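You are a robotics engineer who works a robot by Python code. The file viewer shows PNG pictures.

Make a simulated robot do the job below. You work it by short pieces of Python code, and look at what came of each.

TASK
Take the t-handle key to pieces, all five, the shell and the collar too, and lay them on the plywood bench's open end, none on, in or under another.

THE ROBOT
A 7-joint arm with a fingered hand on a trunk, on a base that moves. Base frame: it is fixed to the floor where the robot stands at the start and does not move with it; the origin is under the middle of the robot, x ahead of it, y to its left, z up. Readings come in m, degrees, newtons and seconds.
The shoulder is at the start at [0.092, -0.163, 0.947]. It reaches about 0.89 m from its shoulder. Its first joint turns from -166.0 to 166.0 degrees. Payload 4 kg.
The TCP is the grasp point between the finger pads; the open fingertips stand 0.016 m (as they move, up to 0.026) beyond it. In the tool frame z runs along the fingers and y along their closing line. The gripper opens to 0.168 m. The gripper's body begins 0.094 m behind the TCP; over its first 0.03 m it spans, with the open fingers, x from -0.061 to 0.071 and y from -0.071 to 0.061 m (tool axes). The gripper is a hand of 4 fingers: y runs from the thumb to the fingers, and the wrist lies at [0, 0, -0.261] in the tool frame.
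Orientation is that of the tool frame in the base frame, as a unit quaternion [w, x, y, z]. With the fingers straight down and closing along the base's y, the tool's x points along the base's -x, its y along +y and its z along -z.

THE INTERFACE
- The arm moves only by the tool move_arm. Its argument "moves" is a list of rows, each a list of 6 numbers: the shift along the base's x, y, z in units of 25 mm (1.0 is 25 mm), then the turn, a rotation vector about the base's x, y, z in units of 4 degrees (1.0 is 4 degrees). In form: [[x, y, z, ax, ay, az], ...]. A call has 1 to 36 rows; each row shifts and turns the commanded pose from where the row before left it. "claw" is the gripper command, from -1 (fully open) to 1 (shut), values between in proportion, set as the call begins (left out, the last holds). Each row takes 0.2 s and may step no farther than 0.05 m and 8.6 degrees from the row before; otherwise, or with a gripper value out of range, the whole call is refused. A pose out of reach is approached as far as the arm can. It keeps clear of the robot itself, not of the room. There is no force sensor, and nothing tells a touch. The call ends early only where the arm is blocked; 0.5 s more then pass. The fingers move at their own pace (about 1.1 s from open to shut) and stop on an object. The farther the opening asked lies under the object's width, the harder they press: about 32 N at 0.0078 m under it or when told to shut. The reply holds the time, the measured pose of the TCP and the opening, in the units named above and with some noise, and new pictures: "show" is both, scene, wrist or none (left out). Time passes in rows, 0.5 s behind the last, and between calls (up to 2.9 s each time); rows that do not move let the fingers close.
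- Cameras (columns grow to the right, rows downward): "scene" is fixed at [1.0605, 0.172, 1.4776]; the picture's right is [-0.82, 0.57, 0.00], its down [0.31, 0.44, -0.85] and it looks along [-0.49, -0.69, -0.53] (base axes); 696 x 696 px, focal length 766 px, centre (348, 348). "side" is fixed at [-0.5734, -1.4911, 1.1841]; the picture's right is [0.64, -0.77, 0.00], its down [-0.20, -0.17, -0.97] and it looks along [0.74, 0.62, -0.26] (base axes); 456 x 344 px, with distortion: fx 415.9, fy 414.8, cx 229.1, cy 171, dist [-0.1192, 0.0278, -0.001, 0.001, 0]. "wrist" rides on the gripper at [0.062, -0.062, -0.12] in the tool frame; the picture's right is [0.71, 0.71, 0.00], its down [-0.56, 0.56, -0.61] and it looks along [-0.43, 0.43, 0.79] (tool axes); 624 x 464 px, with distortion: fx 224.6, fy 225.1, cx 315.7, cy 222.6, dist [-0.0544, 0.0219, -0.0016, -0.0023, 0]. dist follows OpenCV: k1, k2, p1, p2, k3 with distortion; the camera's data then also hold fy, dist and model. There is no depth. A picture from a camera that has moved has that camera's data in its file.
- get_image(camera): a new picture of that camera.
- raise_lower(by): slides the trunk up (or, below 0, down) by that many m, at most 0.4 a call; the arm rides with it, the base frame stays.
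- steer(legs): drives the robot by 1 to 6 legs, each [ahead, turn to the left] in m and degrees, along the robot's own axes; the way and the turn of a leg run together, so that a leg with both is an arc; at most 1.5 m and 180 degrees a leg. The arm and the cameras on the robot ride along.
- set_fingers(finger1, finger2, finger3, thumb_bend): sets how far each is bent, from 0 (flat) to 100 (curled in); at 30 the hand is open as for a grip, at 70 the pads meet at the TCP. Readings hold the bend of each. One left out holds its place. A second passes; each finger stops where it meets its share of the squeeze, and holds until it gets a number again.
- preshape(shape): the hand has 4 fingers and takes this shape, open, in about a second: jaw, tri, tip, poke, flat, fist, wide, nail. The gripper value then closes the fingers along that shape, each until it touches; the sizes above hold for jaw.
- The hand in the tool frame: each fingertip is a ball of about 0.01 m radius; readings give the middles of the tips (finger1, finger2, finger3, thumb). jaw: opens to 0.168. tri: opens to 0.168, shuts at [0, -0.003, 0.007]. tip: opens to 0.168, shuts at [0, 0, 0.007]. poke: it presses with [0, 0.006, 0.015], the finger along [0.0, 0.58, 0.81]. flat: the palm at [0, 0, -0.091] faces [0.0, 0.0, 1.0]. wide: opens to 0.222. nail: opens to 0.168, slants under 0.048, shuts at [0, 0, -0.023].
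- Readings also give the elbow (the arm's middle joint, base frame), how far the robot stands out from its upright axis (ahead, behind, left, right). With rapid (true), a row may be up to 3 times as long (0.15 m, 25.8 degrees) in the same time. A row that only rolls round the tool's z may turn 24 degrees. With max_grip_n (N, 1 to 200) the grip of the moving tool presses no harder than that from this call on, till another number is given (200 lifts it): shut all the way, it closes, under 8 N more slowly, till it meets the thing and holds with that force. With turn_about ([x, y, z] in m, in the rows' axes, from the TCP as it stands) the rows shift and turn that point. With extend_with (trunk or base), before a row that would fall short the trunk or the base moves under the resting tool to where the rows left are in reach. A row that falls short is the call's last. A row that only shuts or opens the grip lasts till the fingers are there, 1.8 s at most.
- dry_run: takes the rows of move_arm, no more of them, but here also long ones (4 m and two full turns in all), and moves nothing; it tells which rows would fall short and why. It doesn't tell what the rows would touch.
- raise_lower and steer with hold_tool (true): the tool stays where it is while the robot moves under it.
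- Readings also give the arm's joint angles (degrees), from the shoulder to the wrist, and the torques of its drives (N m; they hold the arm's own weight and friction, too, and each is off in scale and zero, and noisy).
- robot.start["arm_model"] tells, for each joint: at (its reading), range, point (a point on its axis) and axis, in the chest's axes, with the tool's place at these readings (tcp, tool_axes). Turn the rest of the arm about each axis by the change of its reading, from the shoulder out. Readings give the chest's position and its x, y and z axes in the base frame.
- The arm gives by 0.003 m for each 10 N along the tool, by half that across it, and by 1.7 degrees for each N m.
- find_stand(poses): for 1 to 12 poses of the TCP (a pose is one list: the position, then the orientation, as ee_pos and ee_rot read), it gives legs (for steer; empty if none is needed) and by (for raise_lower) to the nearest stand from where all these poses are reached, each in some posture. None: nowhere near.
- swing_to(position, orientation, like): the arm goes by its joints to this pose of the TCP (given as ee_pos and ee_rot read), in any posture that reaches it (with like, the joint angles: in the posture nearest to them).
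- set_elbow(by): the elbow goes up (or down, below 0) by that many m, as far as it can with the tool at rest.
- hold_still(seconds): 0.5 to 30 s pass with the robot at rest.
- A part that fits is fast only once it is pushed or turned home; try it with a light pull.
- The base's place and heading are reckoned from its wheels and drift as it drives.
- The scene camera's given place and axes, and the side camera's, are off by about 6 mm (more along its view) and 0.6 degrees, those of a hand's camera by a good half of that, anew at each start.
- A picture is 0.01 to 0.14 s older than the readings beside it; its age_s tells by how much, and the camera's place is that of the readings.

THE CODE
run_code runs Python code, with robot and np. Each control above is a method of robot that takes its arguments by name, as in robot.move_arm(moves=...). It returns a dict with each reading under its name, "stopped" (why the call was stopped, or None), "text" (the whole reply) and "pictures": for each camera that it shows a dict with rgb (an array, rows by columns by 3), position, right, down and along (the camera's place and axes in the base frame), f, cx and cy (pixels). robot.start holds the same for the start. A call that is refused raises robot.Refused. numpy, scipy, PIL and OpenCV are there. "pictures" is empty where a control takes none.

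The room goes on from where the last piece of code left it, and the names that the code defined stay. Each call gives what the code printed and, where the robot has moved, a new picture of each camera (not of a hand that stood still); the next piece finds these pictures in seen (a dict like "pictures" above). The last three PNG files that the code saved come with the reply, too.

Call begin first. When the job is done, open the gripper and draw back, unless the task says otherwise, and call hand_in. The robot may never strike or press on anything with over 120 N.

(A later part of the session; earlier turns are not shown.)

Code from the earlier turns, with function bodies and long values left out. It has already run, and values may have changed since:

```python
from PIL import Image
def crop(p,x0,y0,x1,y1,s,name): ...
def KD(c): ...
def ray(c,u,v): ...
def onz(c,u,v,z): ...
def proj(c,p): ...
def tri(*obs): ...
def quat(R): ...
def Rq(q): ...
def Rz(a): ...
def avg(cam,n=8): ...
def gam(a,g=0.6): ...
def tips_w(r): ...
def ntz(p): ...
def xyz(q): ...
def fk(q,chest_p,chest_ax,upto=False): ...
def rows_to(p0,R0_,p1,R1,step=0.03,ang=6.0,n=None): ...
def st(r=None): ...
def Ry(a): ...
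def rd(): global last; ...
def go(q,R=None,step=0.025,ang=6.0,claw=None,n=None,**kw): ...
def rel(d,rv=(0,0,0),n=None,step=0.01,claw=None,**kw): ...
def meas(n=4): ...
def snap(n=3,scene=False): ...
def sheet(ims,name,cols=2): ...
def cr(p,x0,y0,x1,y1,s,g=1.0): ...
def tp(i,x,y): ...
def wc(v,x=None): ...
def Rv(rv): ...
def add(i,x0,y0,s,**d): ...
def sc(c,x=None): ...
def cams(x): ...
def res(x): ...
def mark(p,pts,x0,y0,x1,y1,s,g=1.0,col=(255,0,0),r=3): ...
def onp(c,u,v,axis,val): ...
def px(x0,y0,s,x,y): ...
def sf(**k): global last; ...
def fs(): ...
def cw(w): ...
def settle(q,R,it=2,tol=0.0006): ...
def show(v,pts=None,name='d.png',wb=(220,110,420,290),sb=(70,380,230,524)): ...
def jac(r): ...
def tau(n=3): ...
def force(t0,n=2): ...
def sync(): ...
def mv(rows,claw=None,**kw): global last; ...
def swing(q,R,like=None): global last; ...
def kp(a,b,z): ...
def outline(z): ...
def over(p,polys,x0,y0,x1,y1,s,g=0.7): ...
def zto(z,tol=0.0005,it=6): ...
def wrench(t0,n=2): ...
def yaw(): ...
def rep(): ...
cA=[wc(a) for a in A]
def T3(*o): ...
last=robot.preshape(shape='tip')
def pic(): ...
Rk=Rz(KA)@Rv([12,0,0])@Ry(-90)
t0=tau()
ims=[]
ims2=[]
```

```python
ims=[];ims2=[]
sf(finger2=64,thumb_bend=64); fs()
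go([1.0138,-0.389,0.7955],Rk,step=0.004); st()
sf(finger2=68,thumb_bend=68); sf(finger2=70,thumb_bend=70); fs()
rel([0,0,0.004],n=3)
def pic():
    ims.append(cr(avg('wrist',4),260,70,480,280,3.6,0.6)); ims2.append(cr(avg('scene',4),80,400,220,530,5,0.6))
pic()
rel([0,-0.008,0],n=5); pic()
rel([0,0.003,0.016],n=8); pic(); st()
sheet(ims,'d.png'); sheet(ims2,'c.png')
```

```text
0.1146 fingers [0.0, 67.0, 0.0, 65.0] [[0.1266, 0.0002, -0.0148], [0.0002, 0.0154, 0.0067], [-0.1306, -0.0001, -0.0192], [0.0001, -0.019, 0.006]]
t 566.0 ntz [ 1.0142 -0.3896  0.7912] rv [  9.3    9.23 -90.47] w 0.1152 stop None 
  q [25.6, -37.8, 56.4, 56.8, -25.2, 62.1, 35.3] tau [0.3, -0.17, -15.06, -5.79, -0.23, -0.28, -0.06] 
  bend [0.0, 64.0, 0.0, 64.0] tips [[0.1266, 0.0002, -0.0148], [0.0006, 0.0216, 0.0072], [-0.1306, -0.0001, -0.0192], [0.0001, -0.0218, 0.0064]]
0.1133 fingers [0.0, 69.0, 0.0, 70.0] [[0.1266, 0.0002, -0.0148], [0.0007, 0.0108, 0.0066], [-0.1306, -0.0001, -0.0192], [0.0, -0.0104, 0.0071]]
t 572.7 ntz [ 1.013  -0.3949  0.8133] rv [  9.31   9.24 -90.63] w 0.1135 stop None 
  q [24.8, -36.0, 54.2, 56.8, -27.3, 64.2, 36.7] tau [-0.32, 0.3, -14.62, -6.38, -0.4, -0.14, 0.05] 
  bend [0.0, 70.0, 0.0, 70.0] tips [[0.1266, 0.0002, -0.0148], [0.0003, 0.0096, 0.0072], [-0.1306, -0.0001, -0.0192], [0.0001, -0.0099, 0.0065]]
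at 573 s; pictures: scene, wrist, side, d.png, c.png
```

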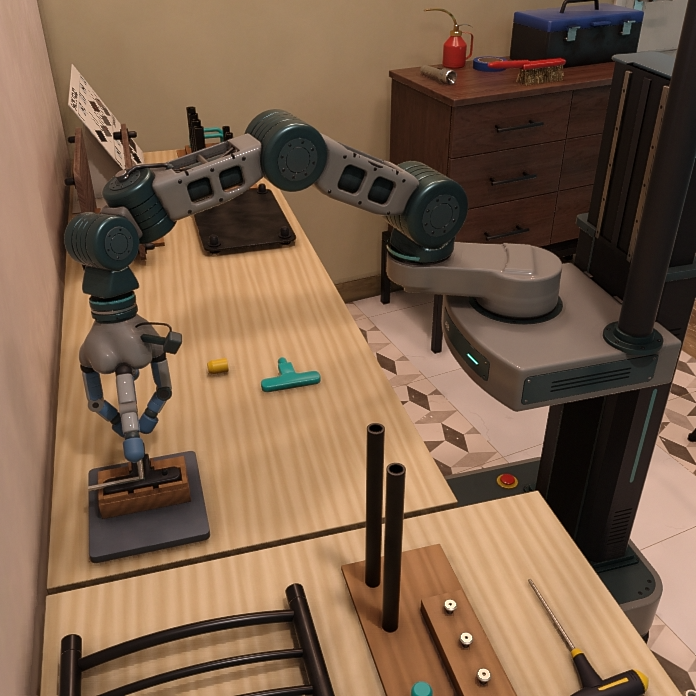

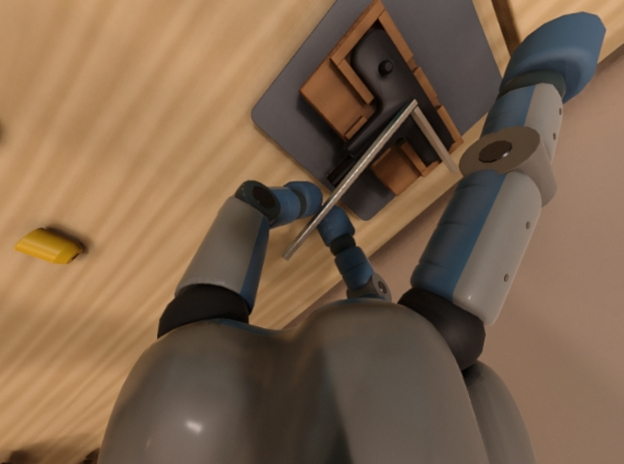

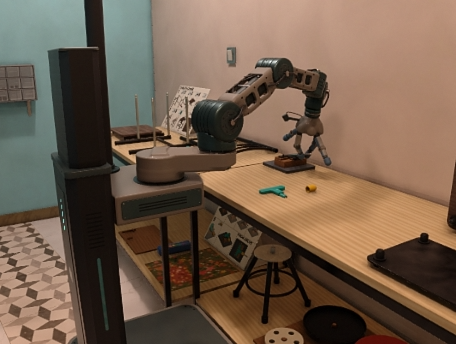

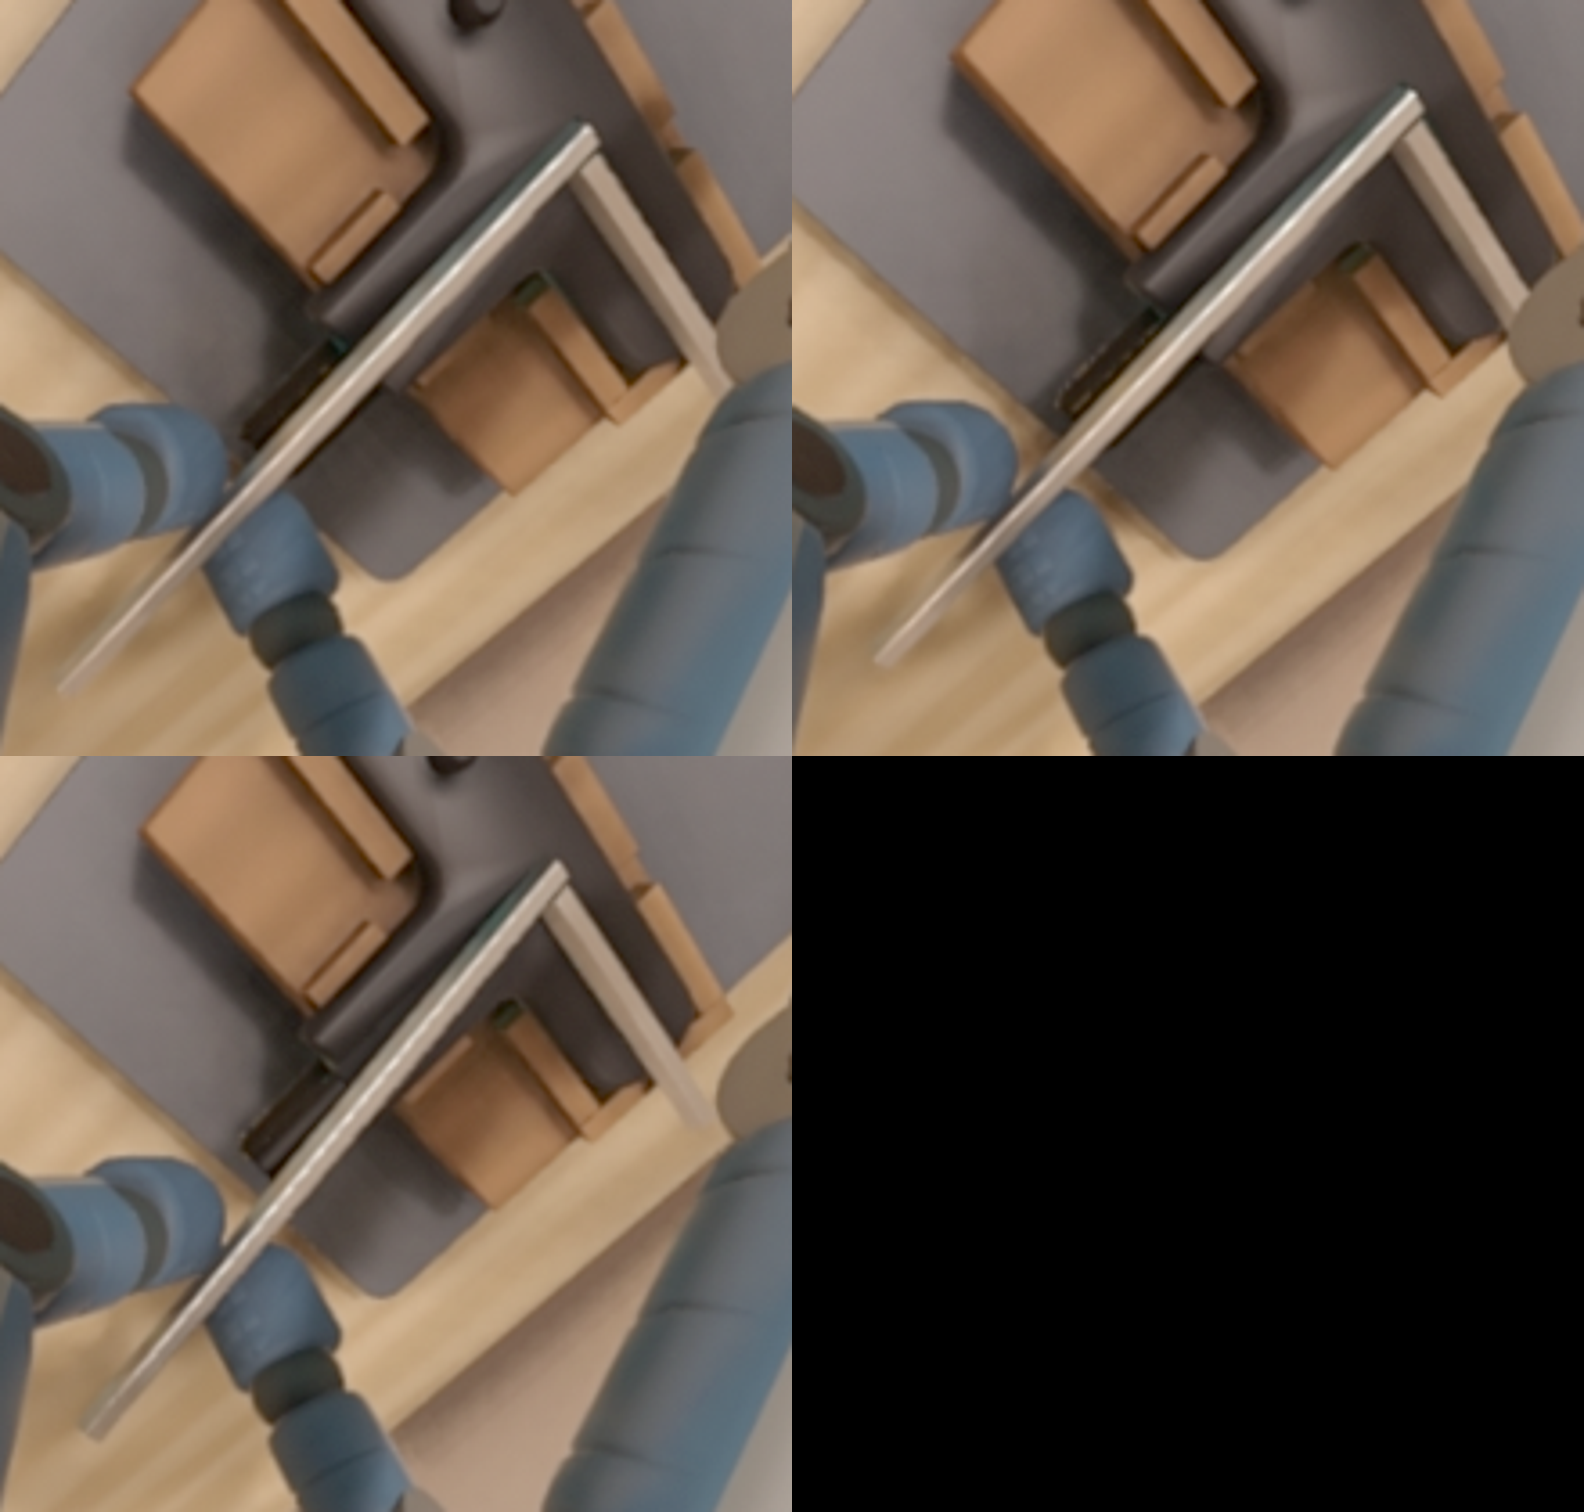

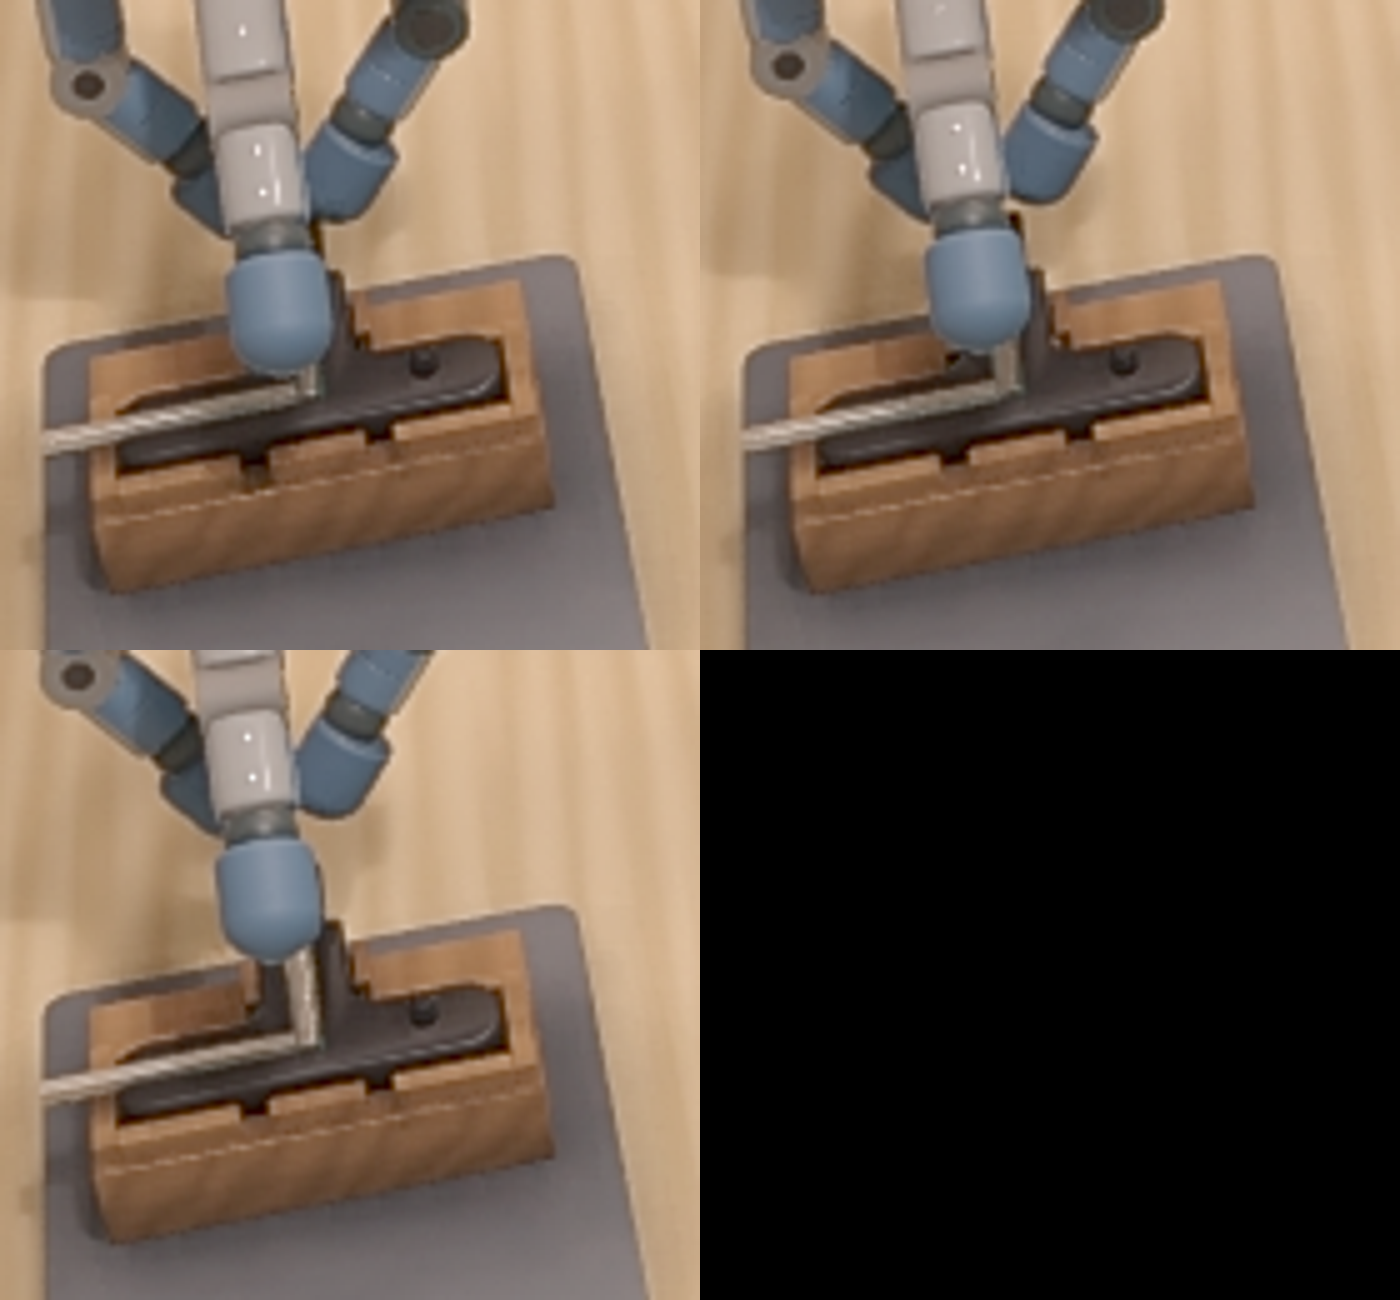

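```python
go([1.0138,-0.390,0.7945],Rk,step=0.003)
sf(finger2=68,thumb_bend=68); sf(finger2=63,thumb_bend=63); fs()
rel([0,0,0.06]); go([0.97,-0.36,0.87],Ry(-70))
last=robot.preshape(shape='jaw')
B=[]
# camera nearly straight above the peg, then oblique views
go([1.0,-0.30,0.86],Ry(-45))
go([1.03,-0.30,0.825],Ry(-45),step=0.01); st(); print(ntz(tips_w(last))); B.append(snap(10))
def around(c,p,h=22,s=16,g=0.45):
    u,v=proj(c,xyz(np.array(p)))[0]; u=int(u);v=int(v); return cr(c,u-h,v-h,u+h,v+h,s,g)
PEG=[0.984,-0.299,0.799]
go([1.0,-0.30,0.825],Ry(-90),step=0.01); st(); B.append(snap(10))
sheet([around(wc(b),PEG) for b in B]+[around(cA[2],PEG),around(sc(avg('scene',12)),PEG)],'d.png')
```

```text
0.1151 fingers [0.0, 65.0, 0.0, 64.0] [[0.1266, 0.0002, -0.0148], [-0.0013, 0.0192, 0.0074], [-0.1306, -0.0001, -0.0192], [-0.0002, -0.0239, 0.0063]]
t 583.5 ntz [ 1.0294 -0.3023  0.823 ] rv [ -0.02   0.12 -45.18] w 0.1676 stop None 
  q [7.5, -32.6, 66.6, 30.0, -0.4, 83.6, -19.9] tau [-0.19, 0.42, -15.58, -6.42, 0.13, -0.06, -0.07] 
  bend [30.0, 30.0, 30.0, 30.0] tips [[0.0932, 0.0003, 0.0074], [-0.0002, 0.0937, 0.006], [-0.0929, -0.0001, 0.0074], [0.0009, -0.0939, 0.0073]]
[[ 0.9639 -0.236   0.8158]
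 [ 1.096  -0.2364  0.8169]
 [ 1.0948 -0.3683  0.8154]
 [ 0.9621 -0.3679  0.8158]]
t 587.5 ntz [ 0.9993 -0.301   0.8224] rv [ -0.15   0.1  -90.14] w 0.1676 stop None 
  q [16.4, -44.9, 60.4, 41.3, -0.5, 78.5, 28.6] tau [-0.29, 0.3, -15.41, -6.21, -0.08, 0.04, -0.03] 
  bend [30.0, 30.0, 30.0, 30.0] tips [[0.0932, 0.0003, 0.0074], [-0.0002, 0.0937, 0.006], [-0.0929, -0.0001, 0.0074], [0.0009, -0.0939, 0.0073]]
at 589 s; pictures: scene, wrist, side, d.png
```

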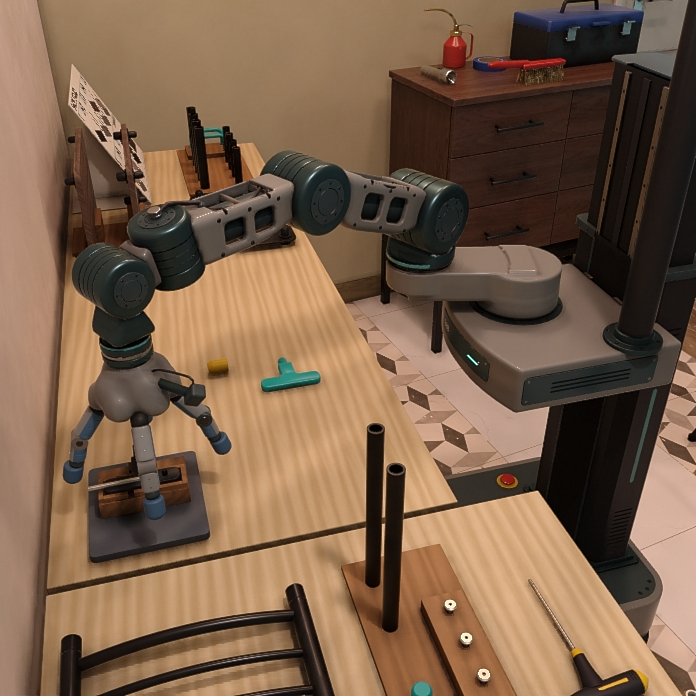

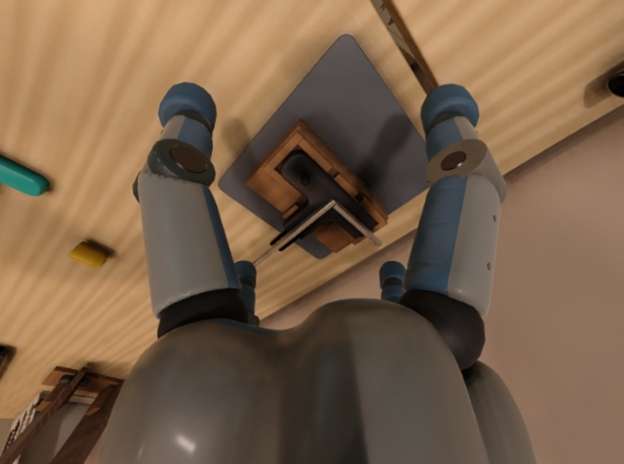

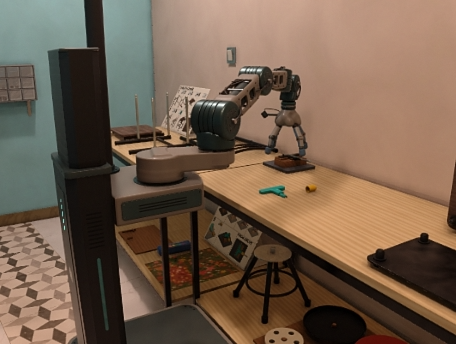

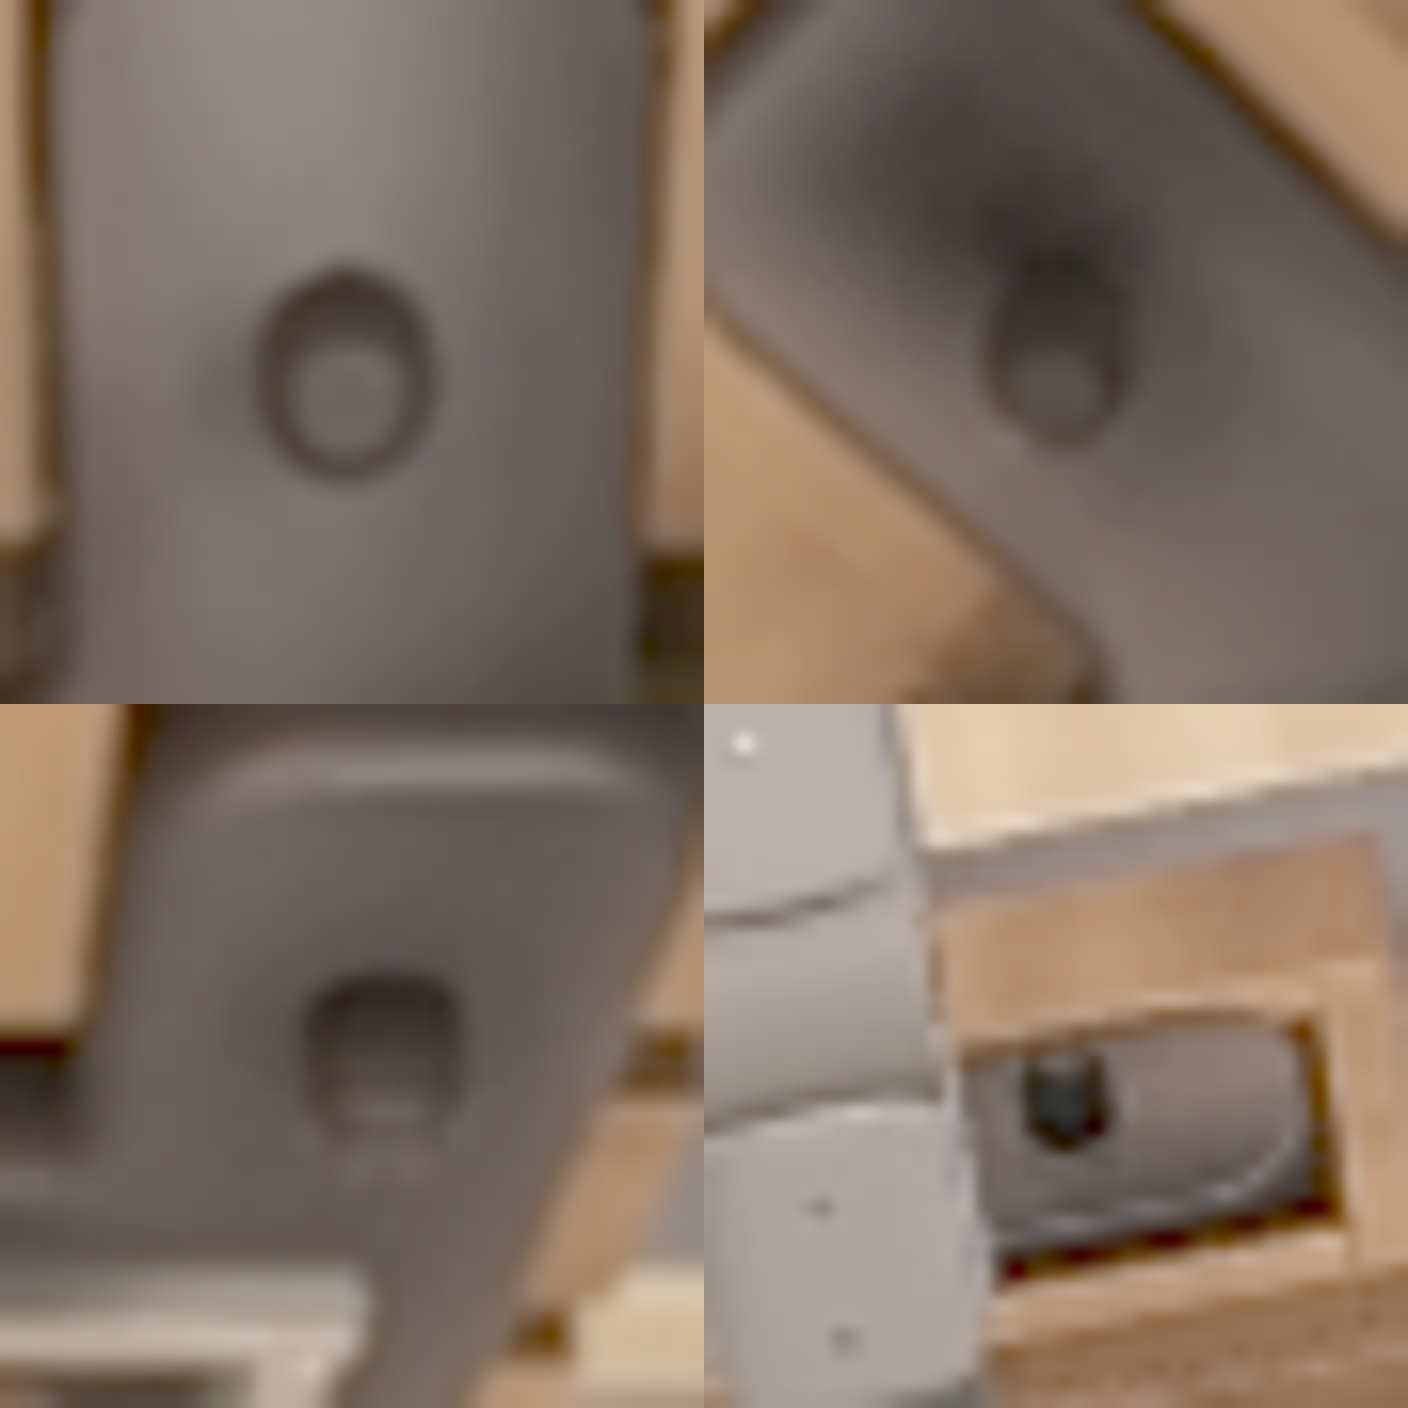

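```python
go([0.98,-0.31,0.88],Ry(-90)); go([0.86,-0.40,0.88],Ry(0))
sf(finger1=30,finger2=40,finger3=30,thumb_bend=40)
C=[]
for b in [66,72,76,80,85,90,100]:
    sf(finger3=b); rd(); print(b,last['bend'],last['fingertips'][2])
    if b in (76,80,85,100): C.append(cr(avg('scene',2),150,270,330,420,4.2,0.7))
sheet(C,'d.png')
```

```text
66 [30.0, 34.0, 41.0, 40.0] [-0.0677, -0.0004, 0.0128]
72 [30.0, 36.0, 54.0, 40.0] [-0.0398, -0.0001, 0.0128]
76 [30.0, 38.0, 70.0, 40.0] [-0.0098, 0.0001, 0.0043]
80 [30.0, 40.0, 79.0, 40.0] [0.0069, 0.0002, -0.0057]
85 [30.0, 40.0, 84.0, 40.0] [0.014, -0.0001, -0.0156]
90 [30.0, 40.0, 89.0, 40.0] [0.0199, -0.0004, -0.0273]
100 [30.0, 40.0, 96.0, 40.0] [0.0243, 0.0007, -0.0424]
at 608 s; pictures: scene, wrist, side, d.png
```

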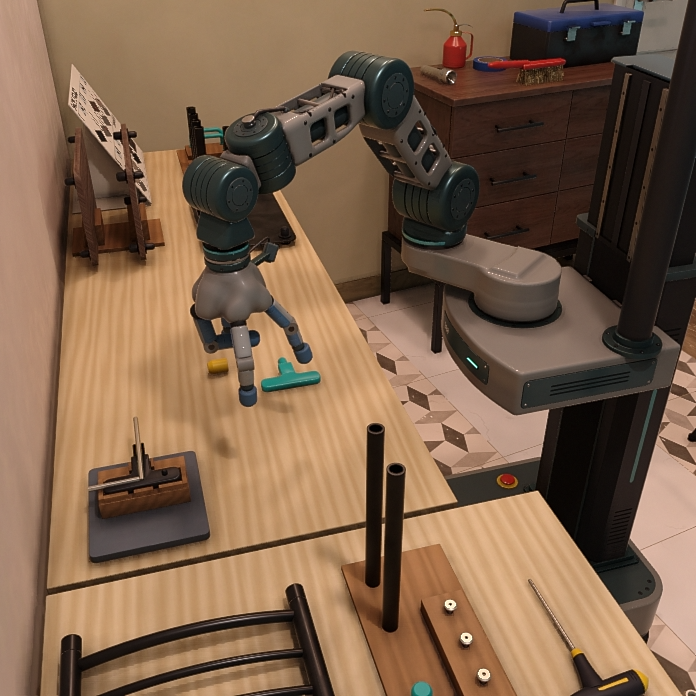

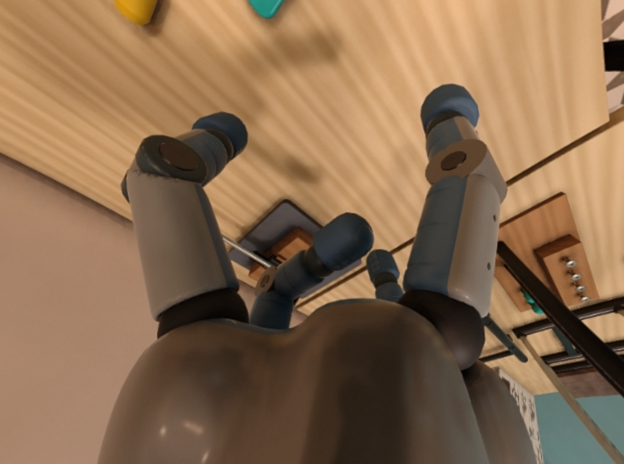

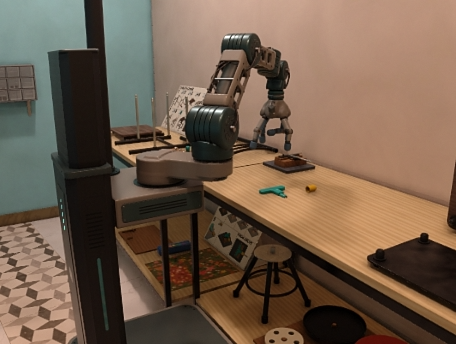

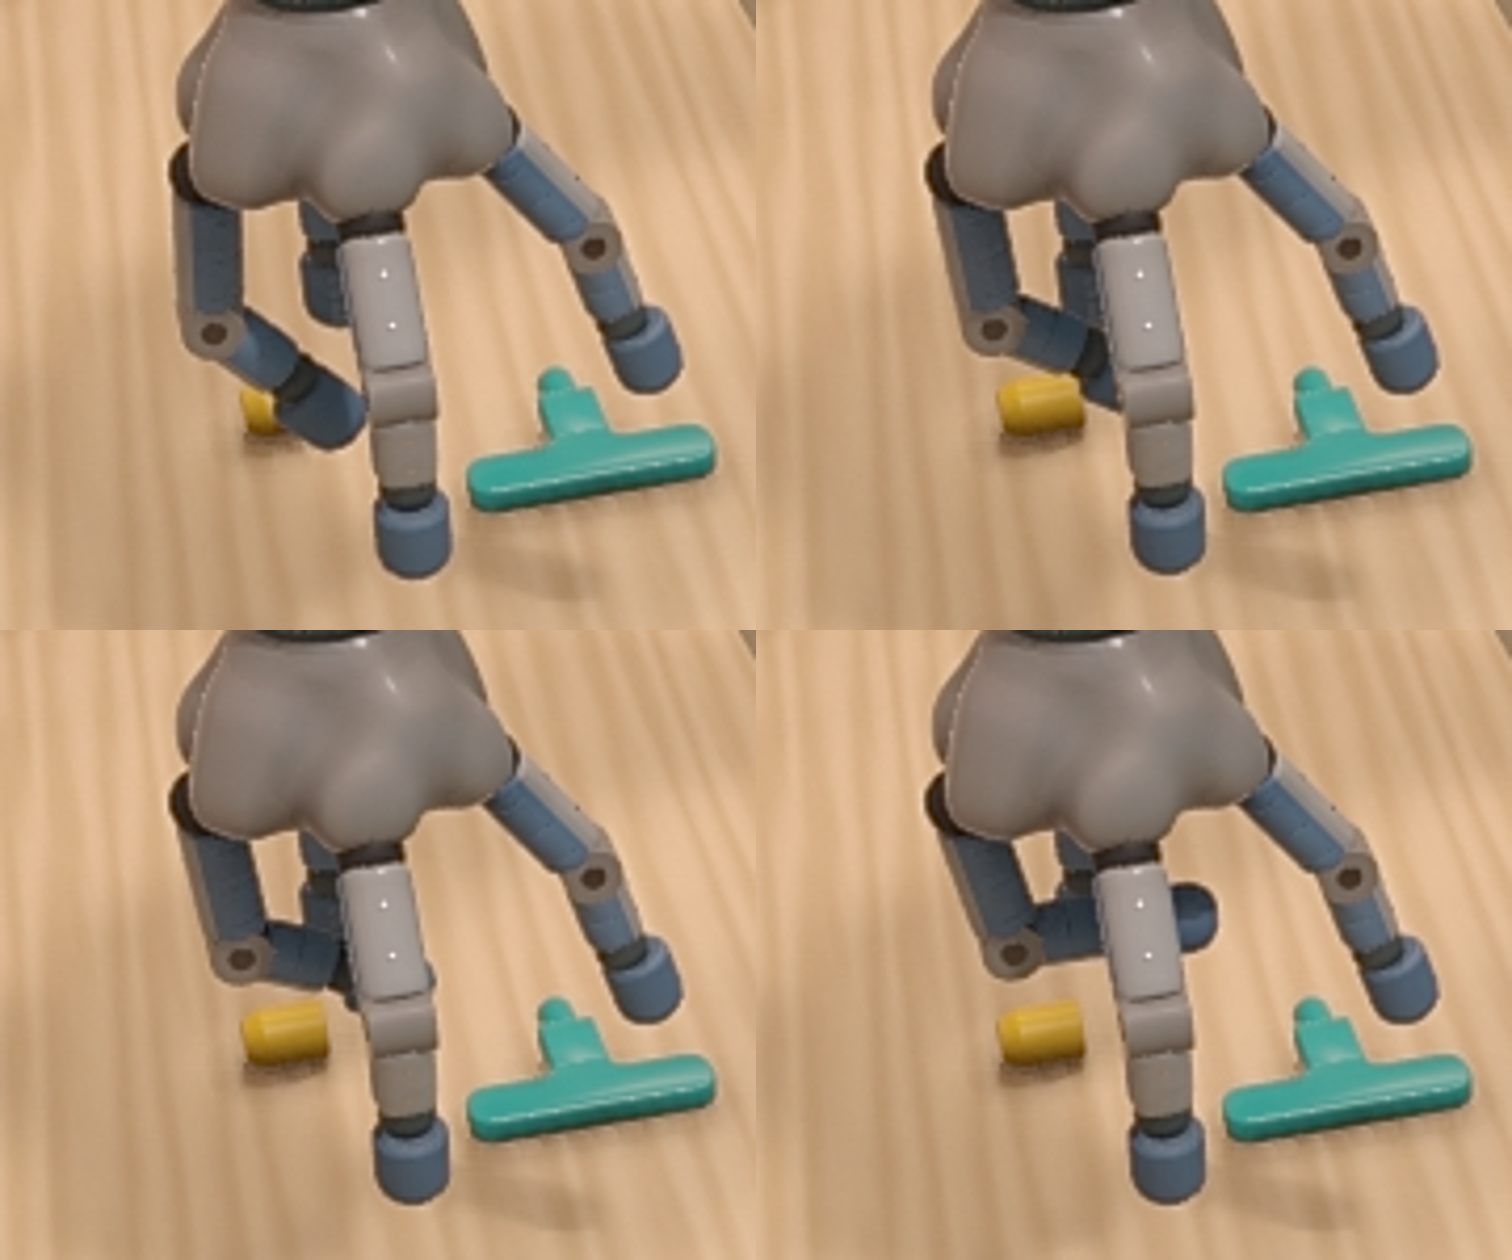

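```python
mv([[0]*6],max_grip_n=12)
sf(finger3=30); sf(finger3=2); rd(); fs()
go([0.90,-0.40,0.88],Ry(-90))
for i in range(3): sf(finger1=85,finger2=50,thumb_bend=50)
rd(); fs()
sf(finger2=62,thumb_bend=62); fs()
sf(finger2=68,thumb_bend=68); fs()
sf(finger2=70,thumb_bend=70); rd(); fs()
v=snap(scene=True); show(v,wb=(230,130,430,310),sb=(130,280,290,424))
sf(finger2=62,thumb_bend=62); rd(); fs()
```

```text
0.1029 fingers [30.0, 40.0, 72.0, 40.0] [[0.0932, 0.0003, 0.0074], [-0.0005, 0.0738, 0.0065], [-0.0122, 0.0003, -0.0024], [-0.0001, -0.0731, 0.0069]]
0.0375 fingers [73.0, 50.0, 6.0, 50.0] [[0.0053, -0.0002, 0.0015], [-0.0001, 0.0527, 0.007], [-0.1228, -0.0004, -0.0124], [-0.0003, -0.0528, 0.0069]]
0.0226 fingers [83.0, 56.0, 7.0, 62.0] [[-0.0124, 0.0, -0.0148], [0.0005, 0.0385, 0.008], [-0.1225, -0.0003, -0.0115], [0.0, -0.0273, 0.0073]]
0.0178 fingers [85.0, 61.0, 8.0, 68.0] [[-0.0155, -0.0003, -0.0193], [0.0, 0.027, 0.0088], [-0.1209, 0.0007, -0.0116], [0.0, -0.0136, 0.0077]]
0.0163 fingers [85.0, 70.0, 5.0, 70.0] [[-0.0155, -0.0003, -0.0193], [0.0002, 0.0099, 0.007], [-0.1241, 0.0009, -0.0139], [-0.0005, -0.0093, 0.0069]]
0.0249 fingers [85.0, 63.0, 6.0, 62.0] [[-0.0155, -0.0003, -0.0193], [0.0002, 0.0241, 0.0059], [-0.1241, 0.0002, -0.0138], [0.0001, -0.0257, 0.0071]]
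at 628 s; pictures: scene, wrist, side, d.png
```

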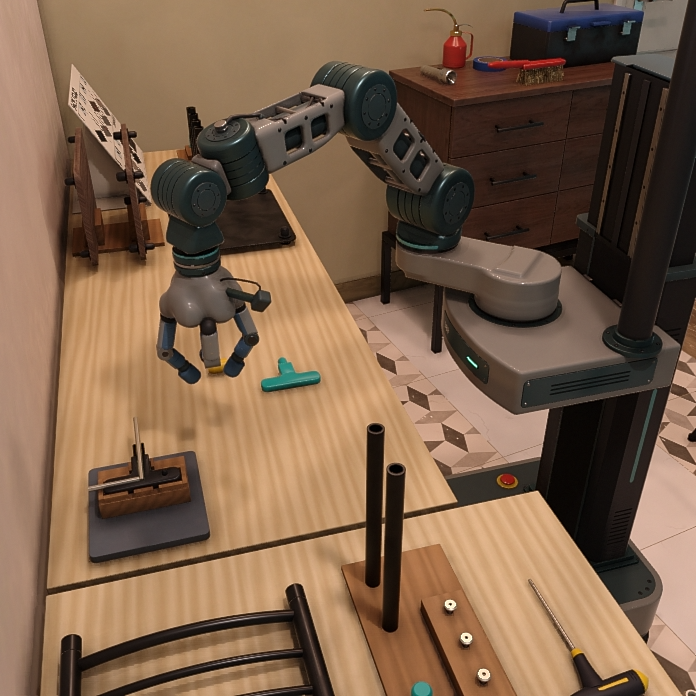

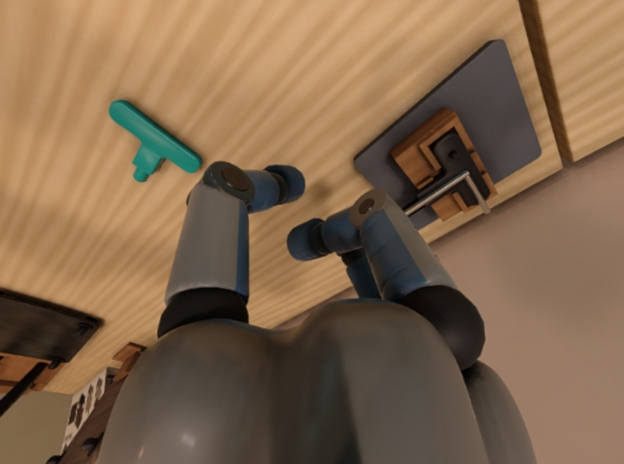

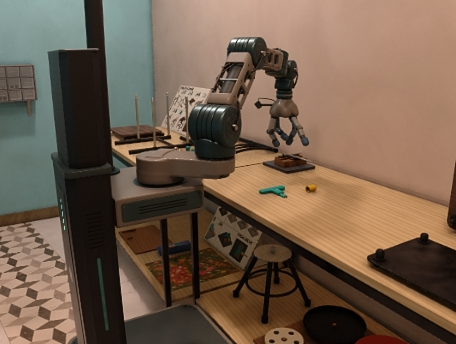

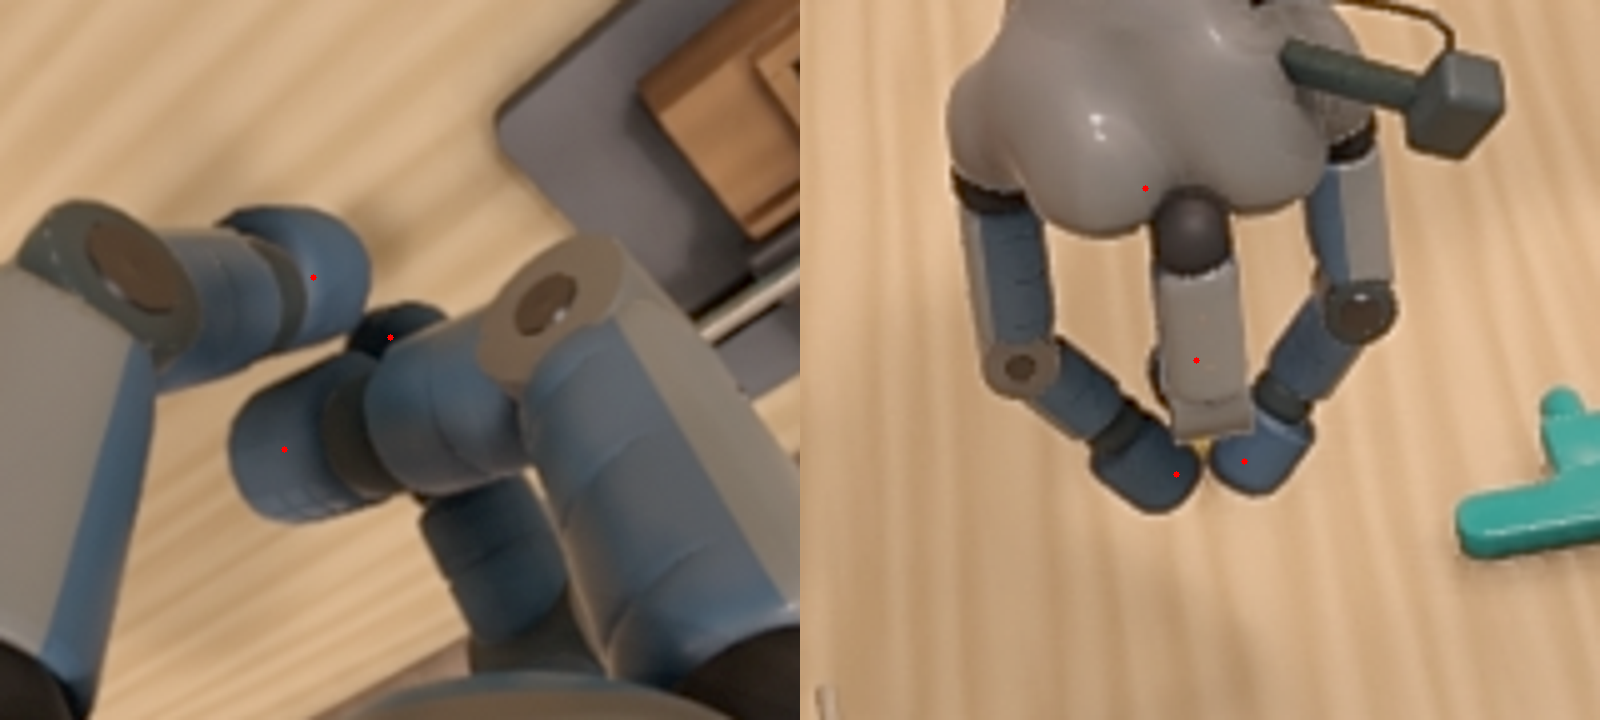

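```python
v=snap(4,scene=True)
Image.fromarray(gam(v['scene']['rgb'],0.7)).resize((1392,1392),Image.BICUBIC).save('a.png')
Image.fromarray(gam(v['rgb'],0.7)).resize((1248,928),Image.BICUBIC).save('b.png')
Image.fromarray(cr(v['scene'],60,380,240,540,7,0.6)).save('c.png')
```

```text
at 630 s; pictures: scene, wrist, side, a.png, b.png, c.png
```

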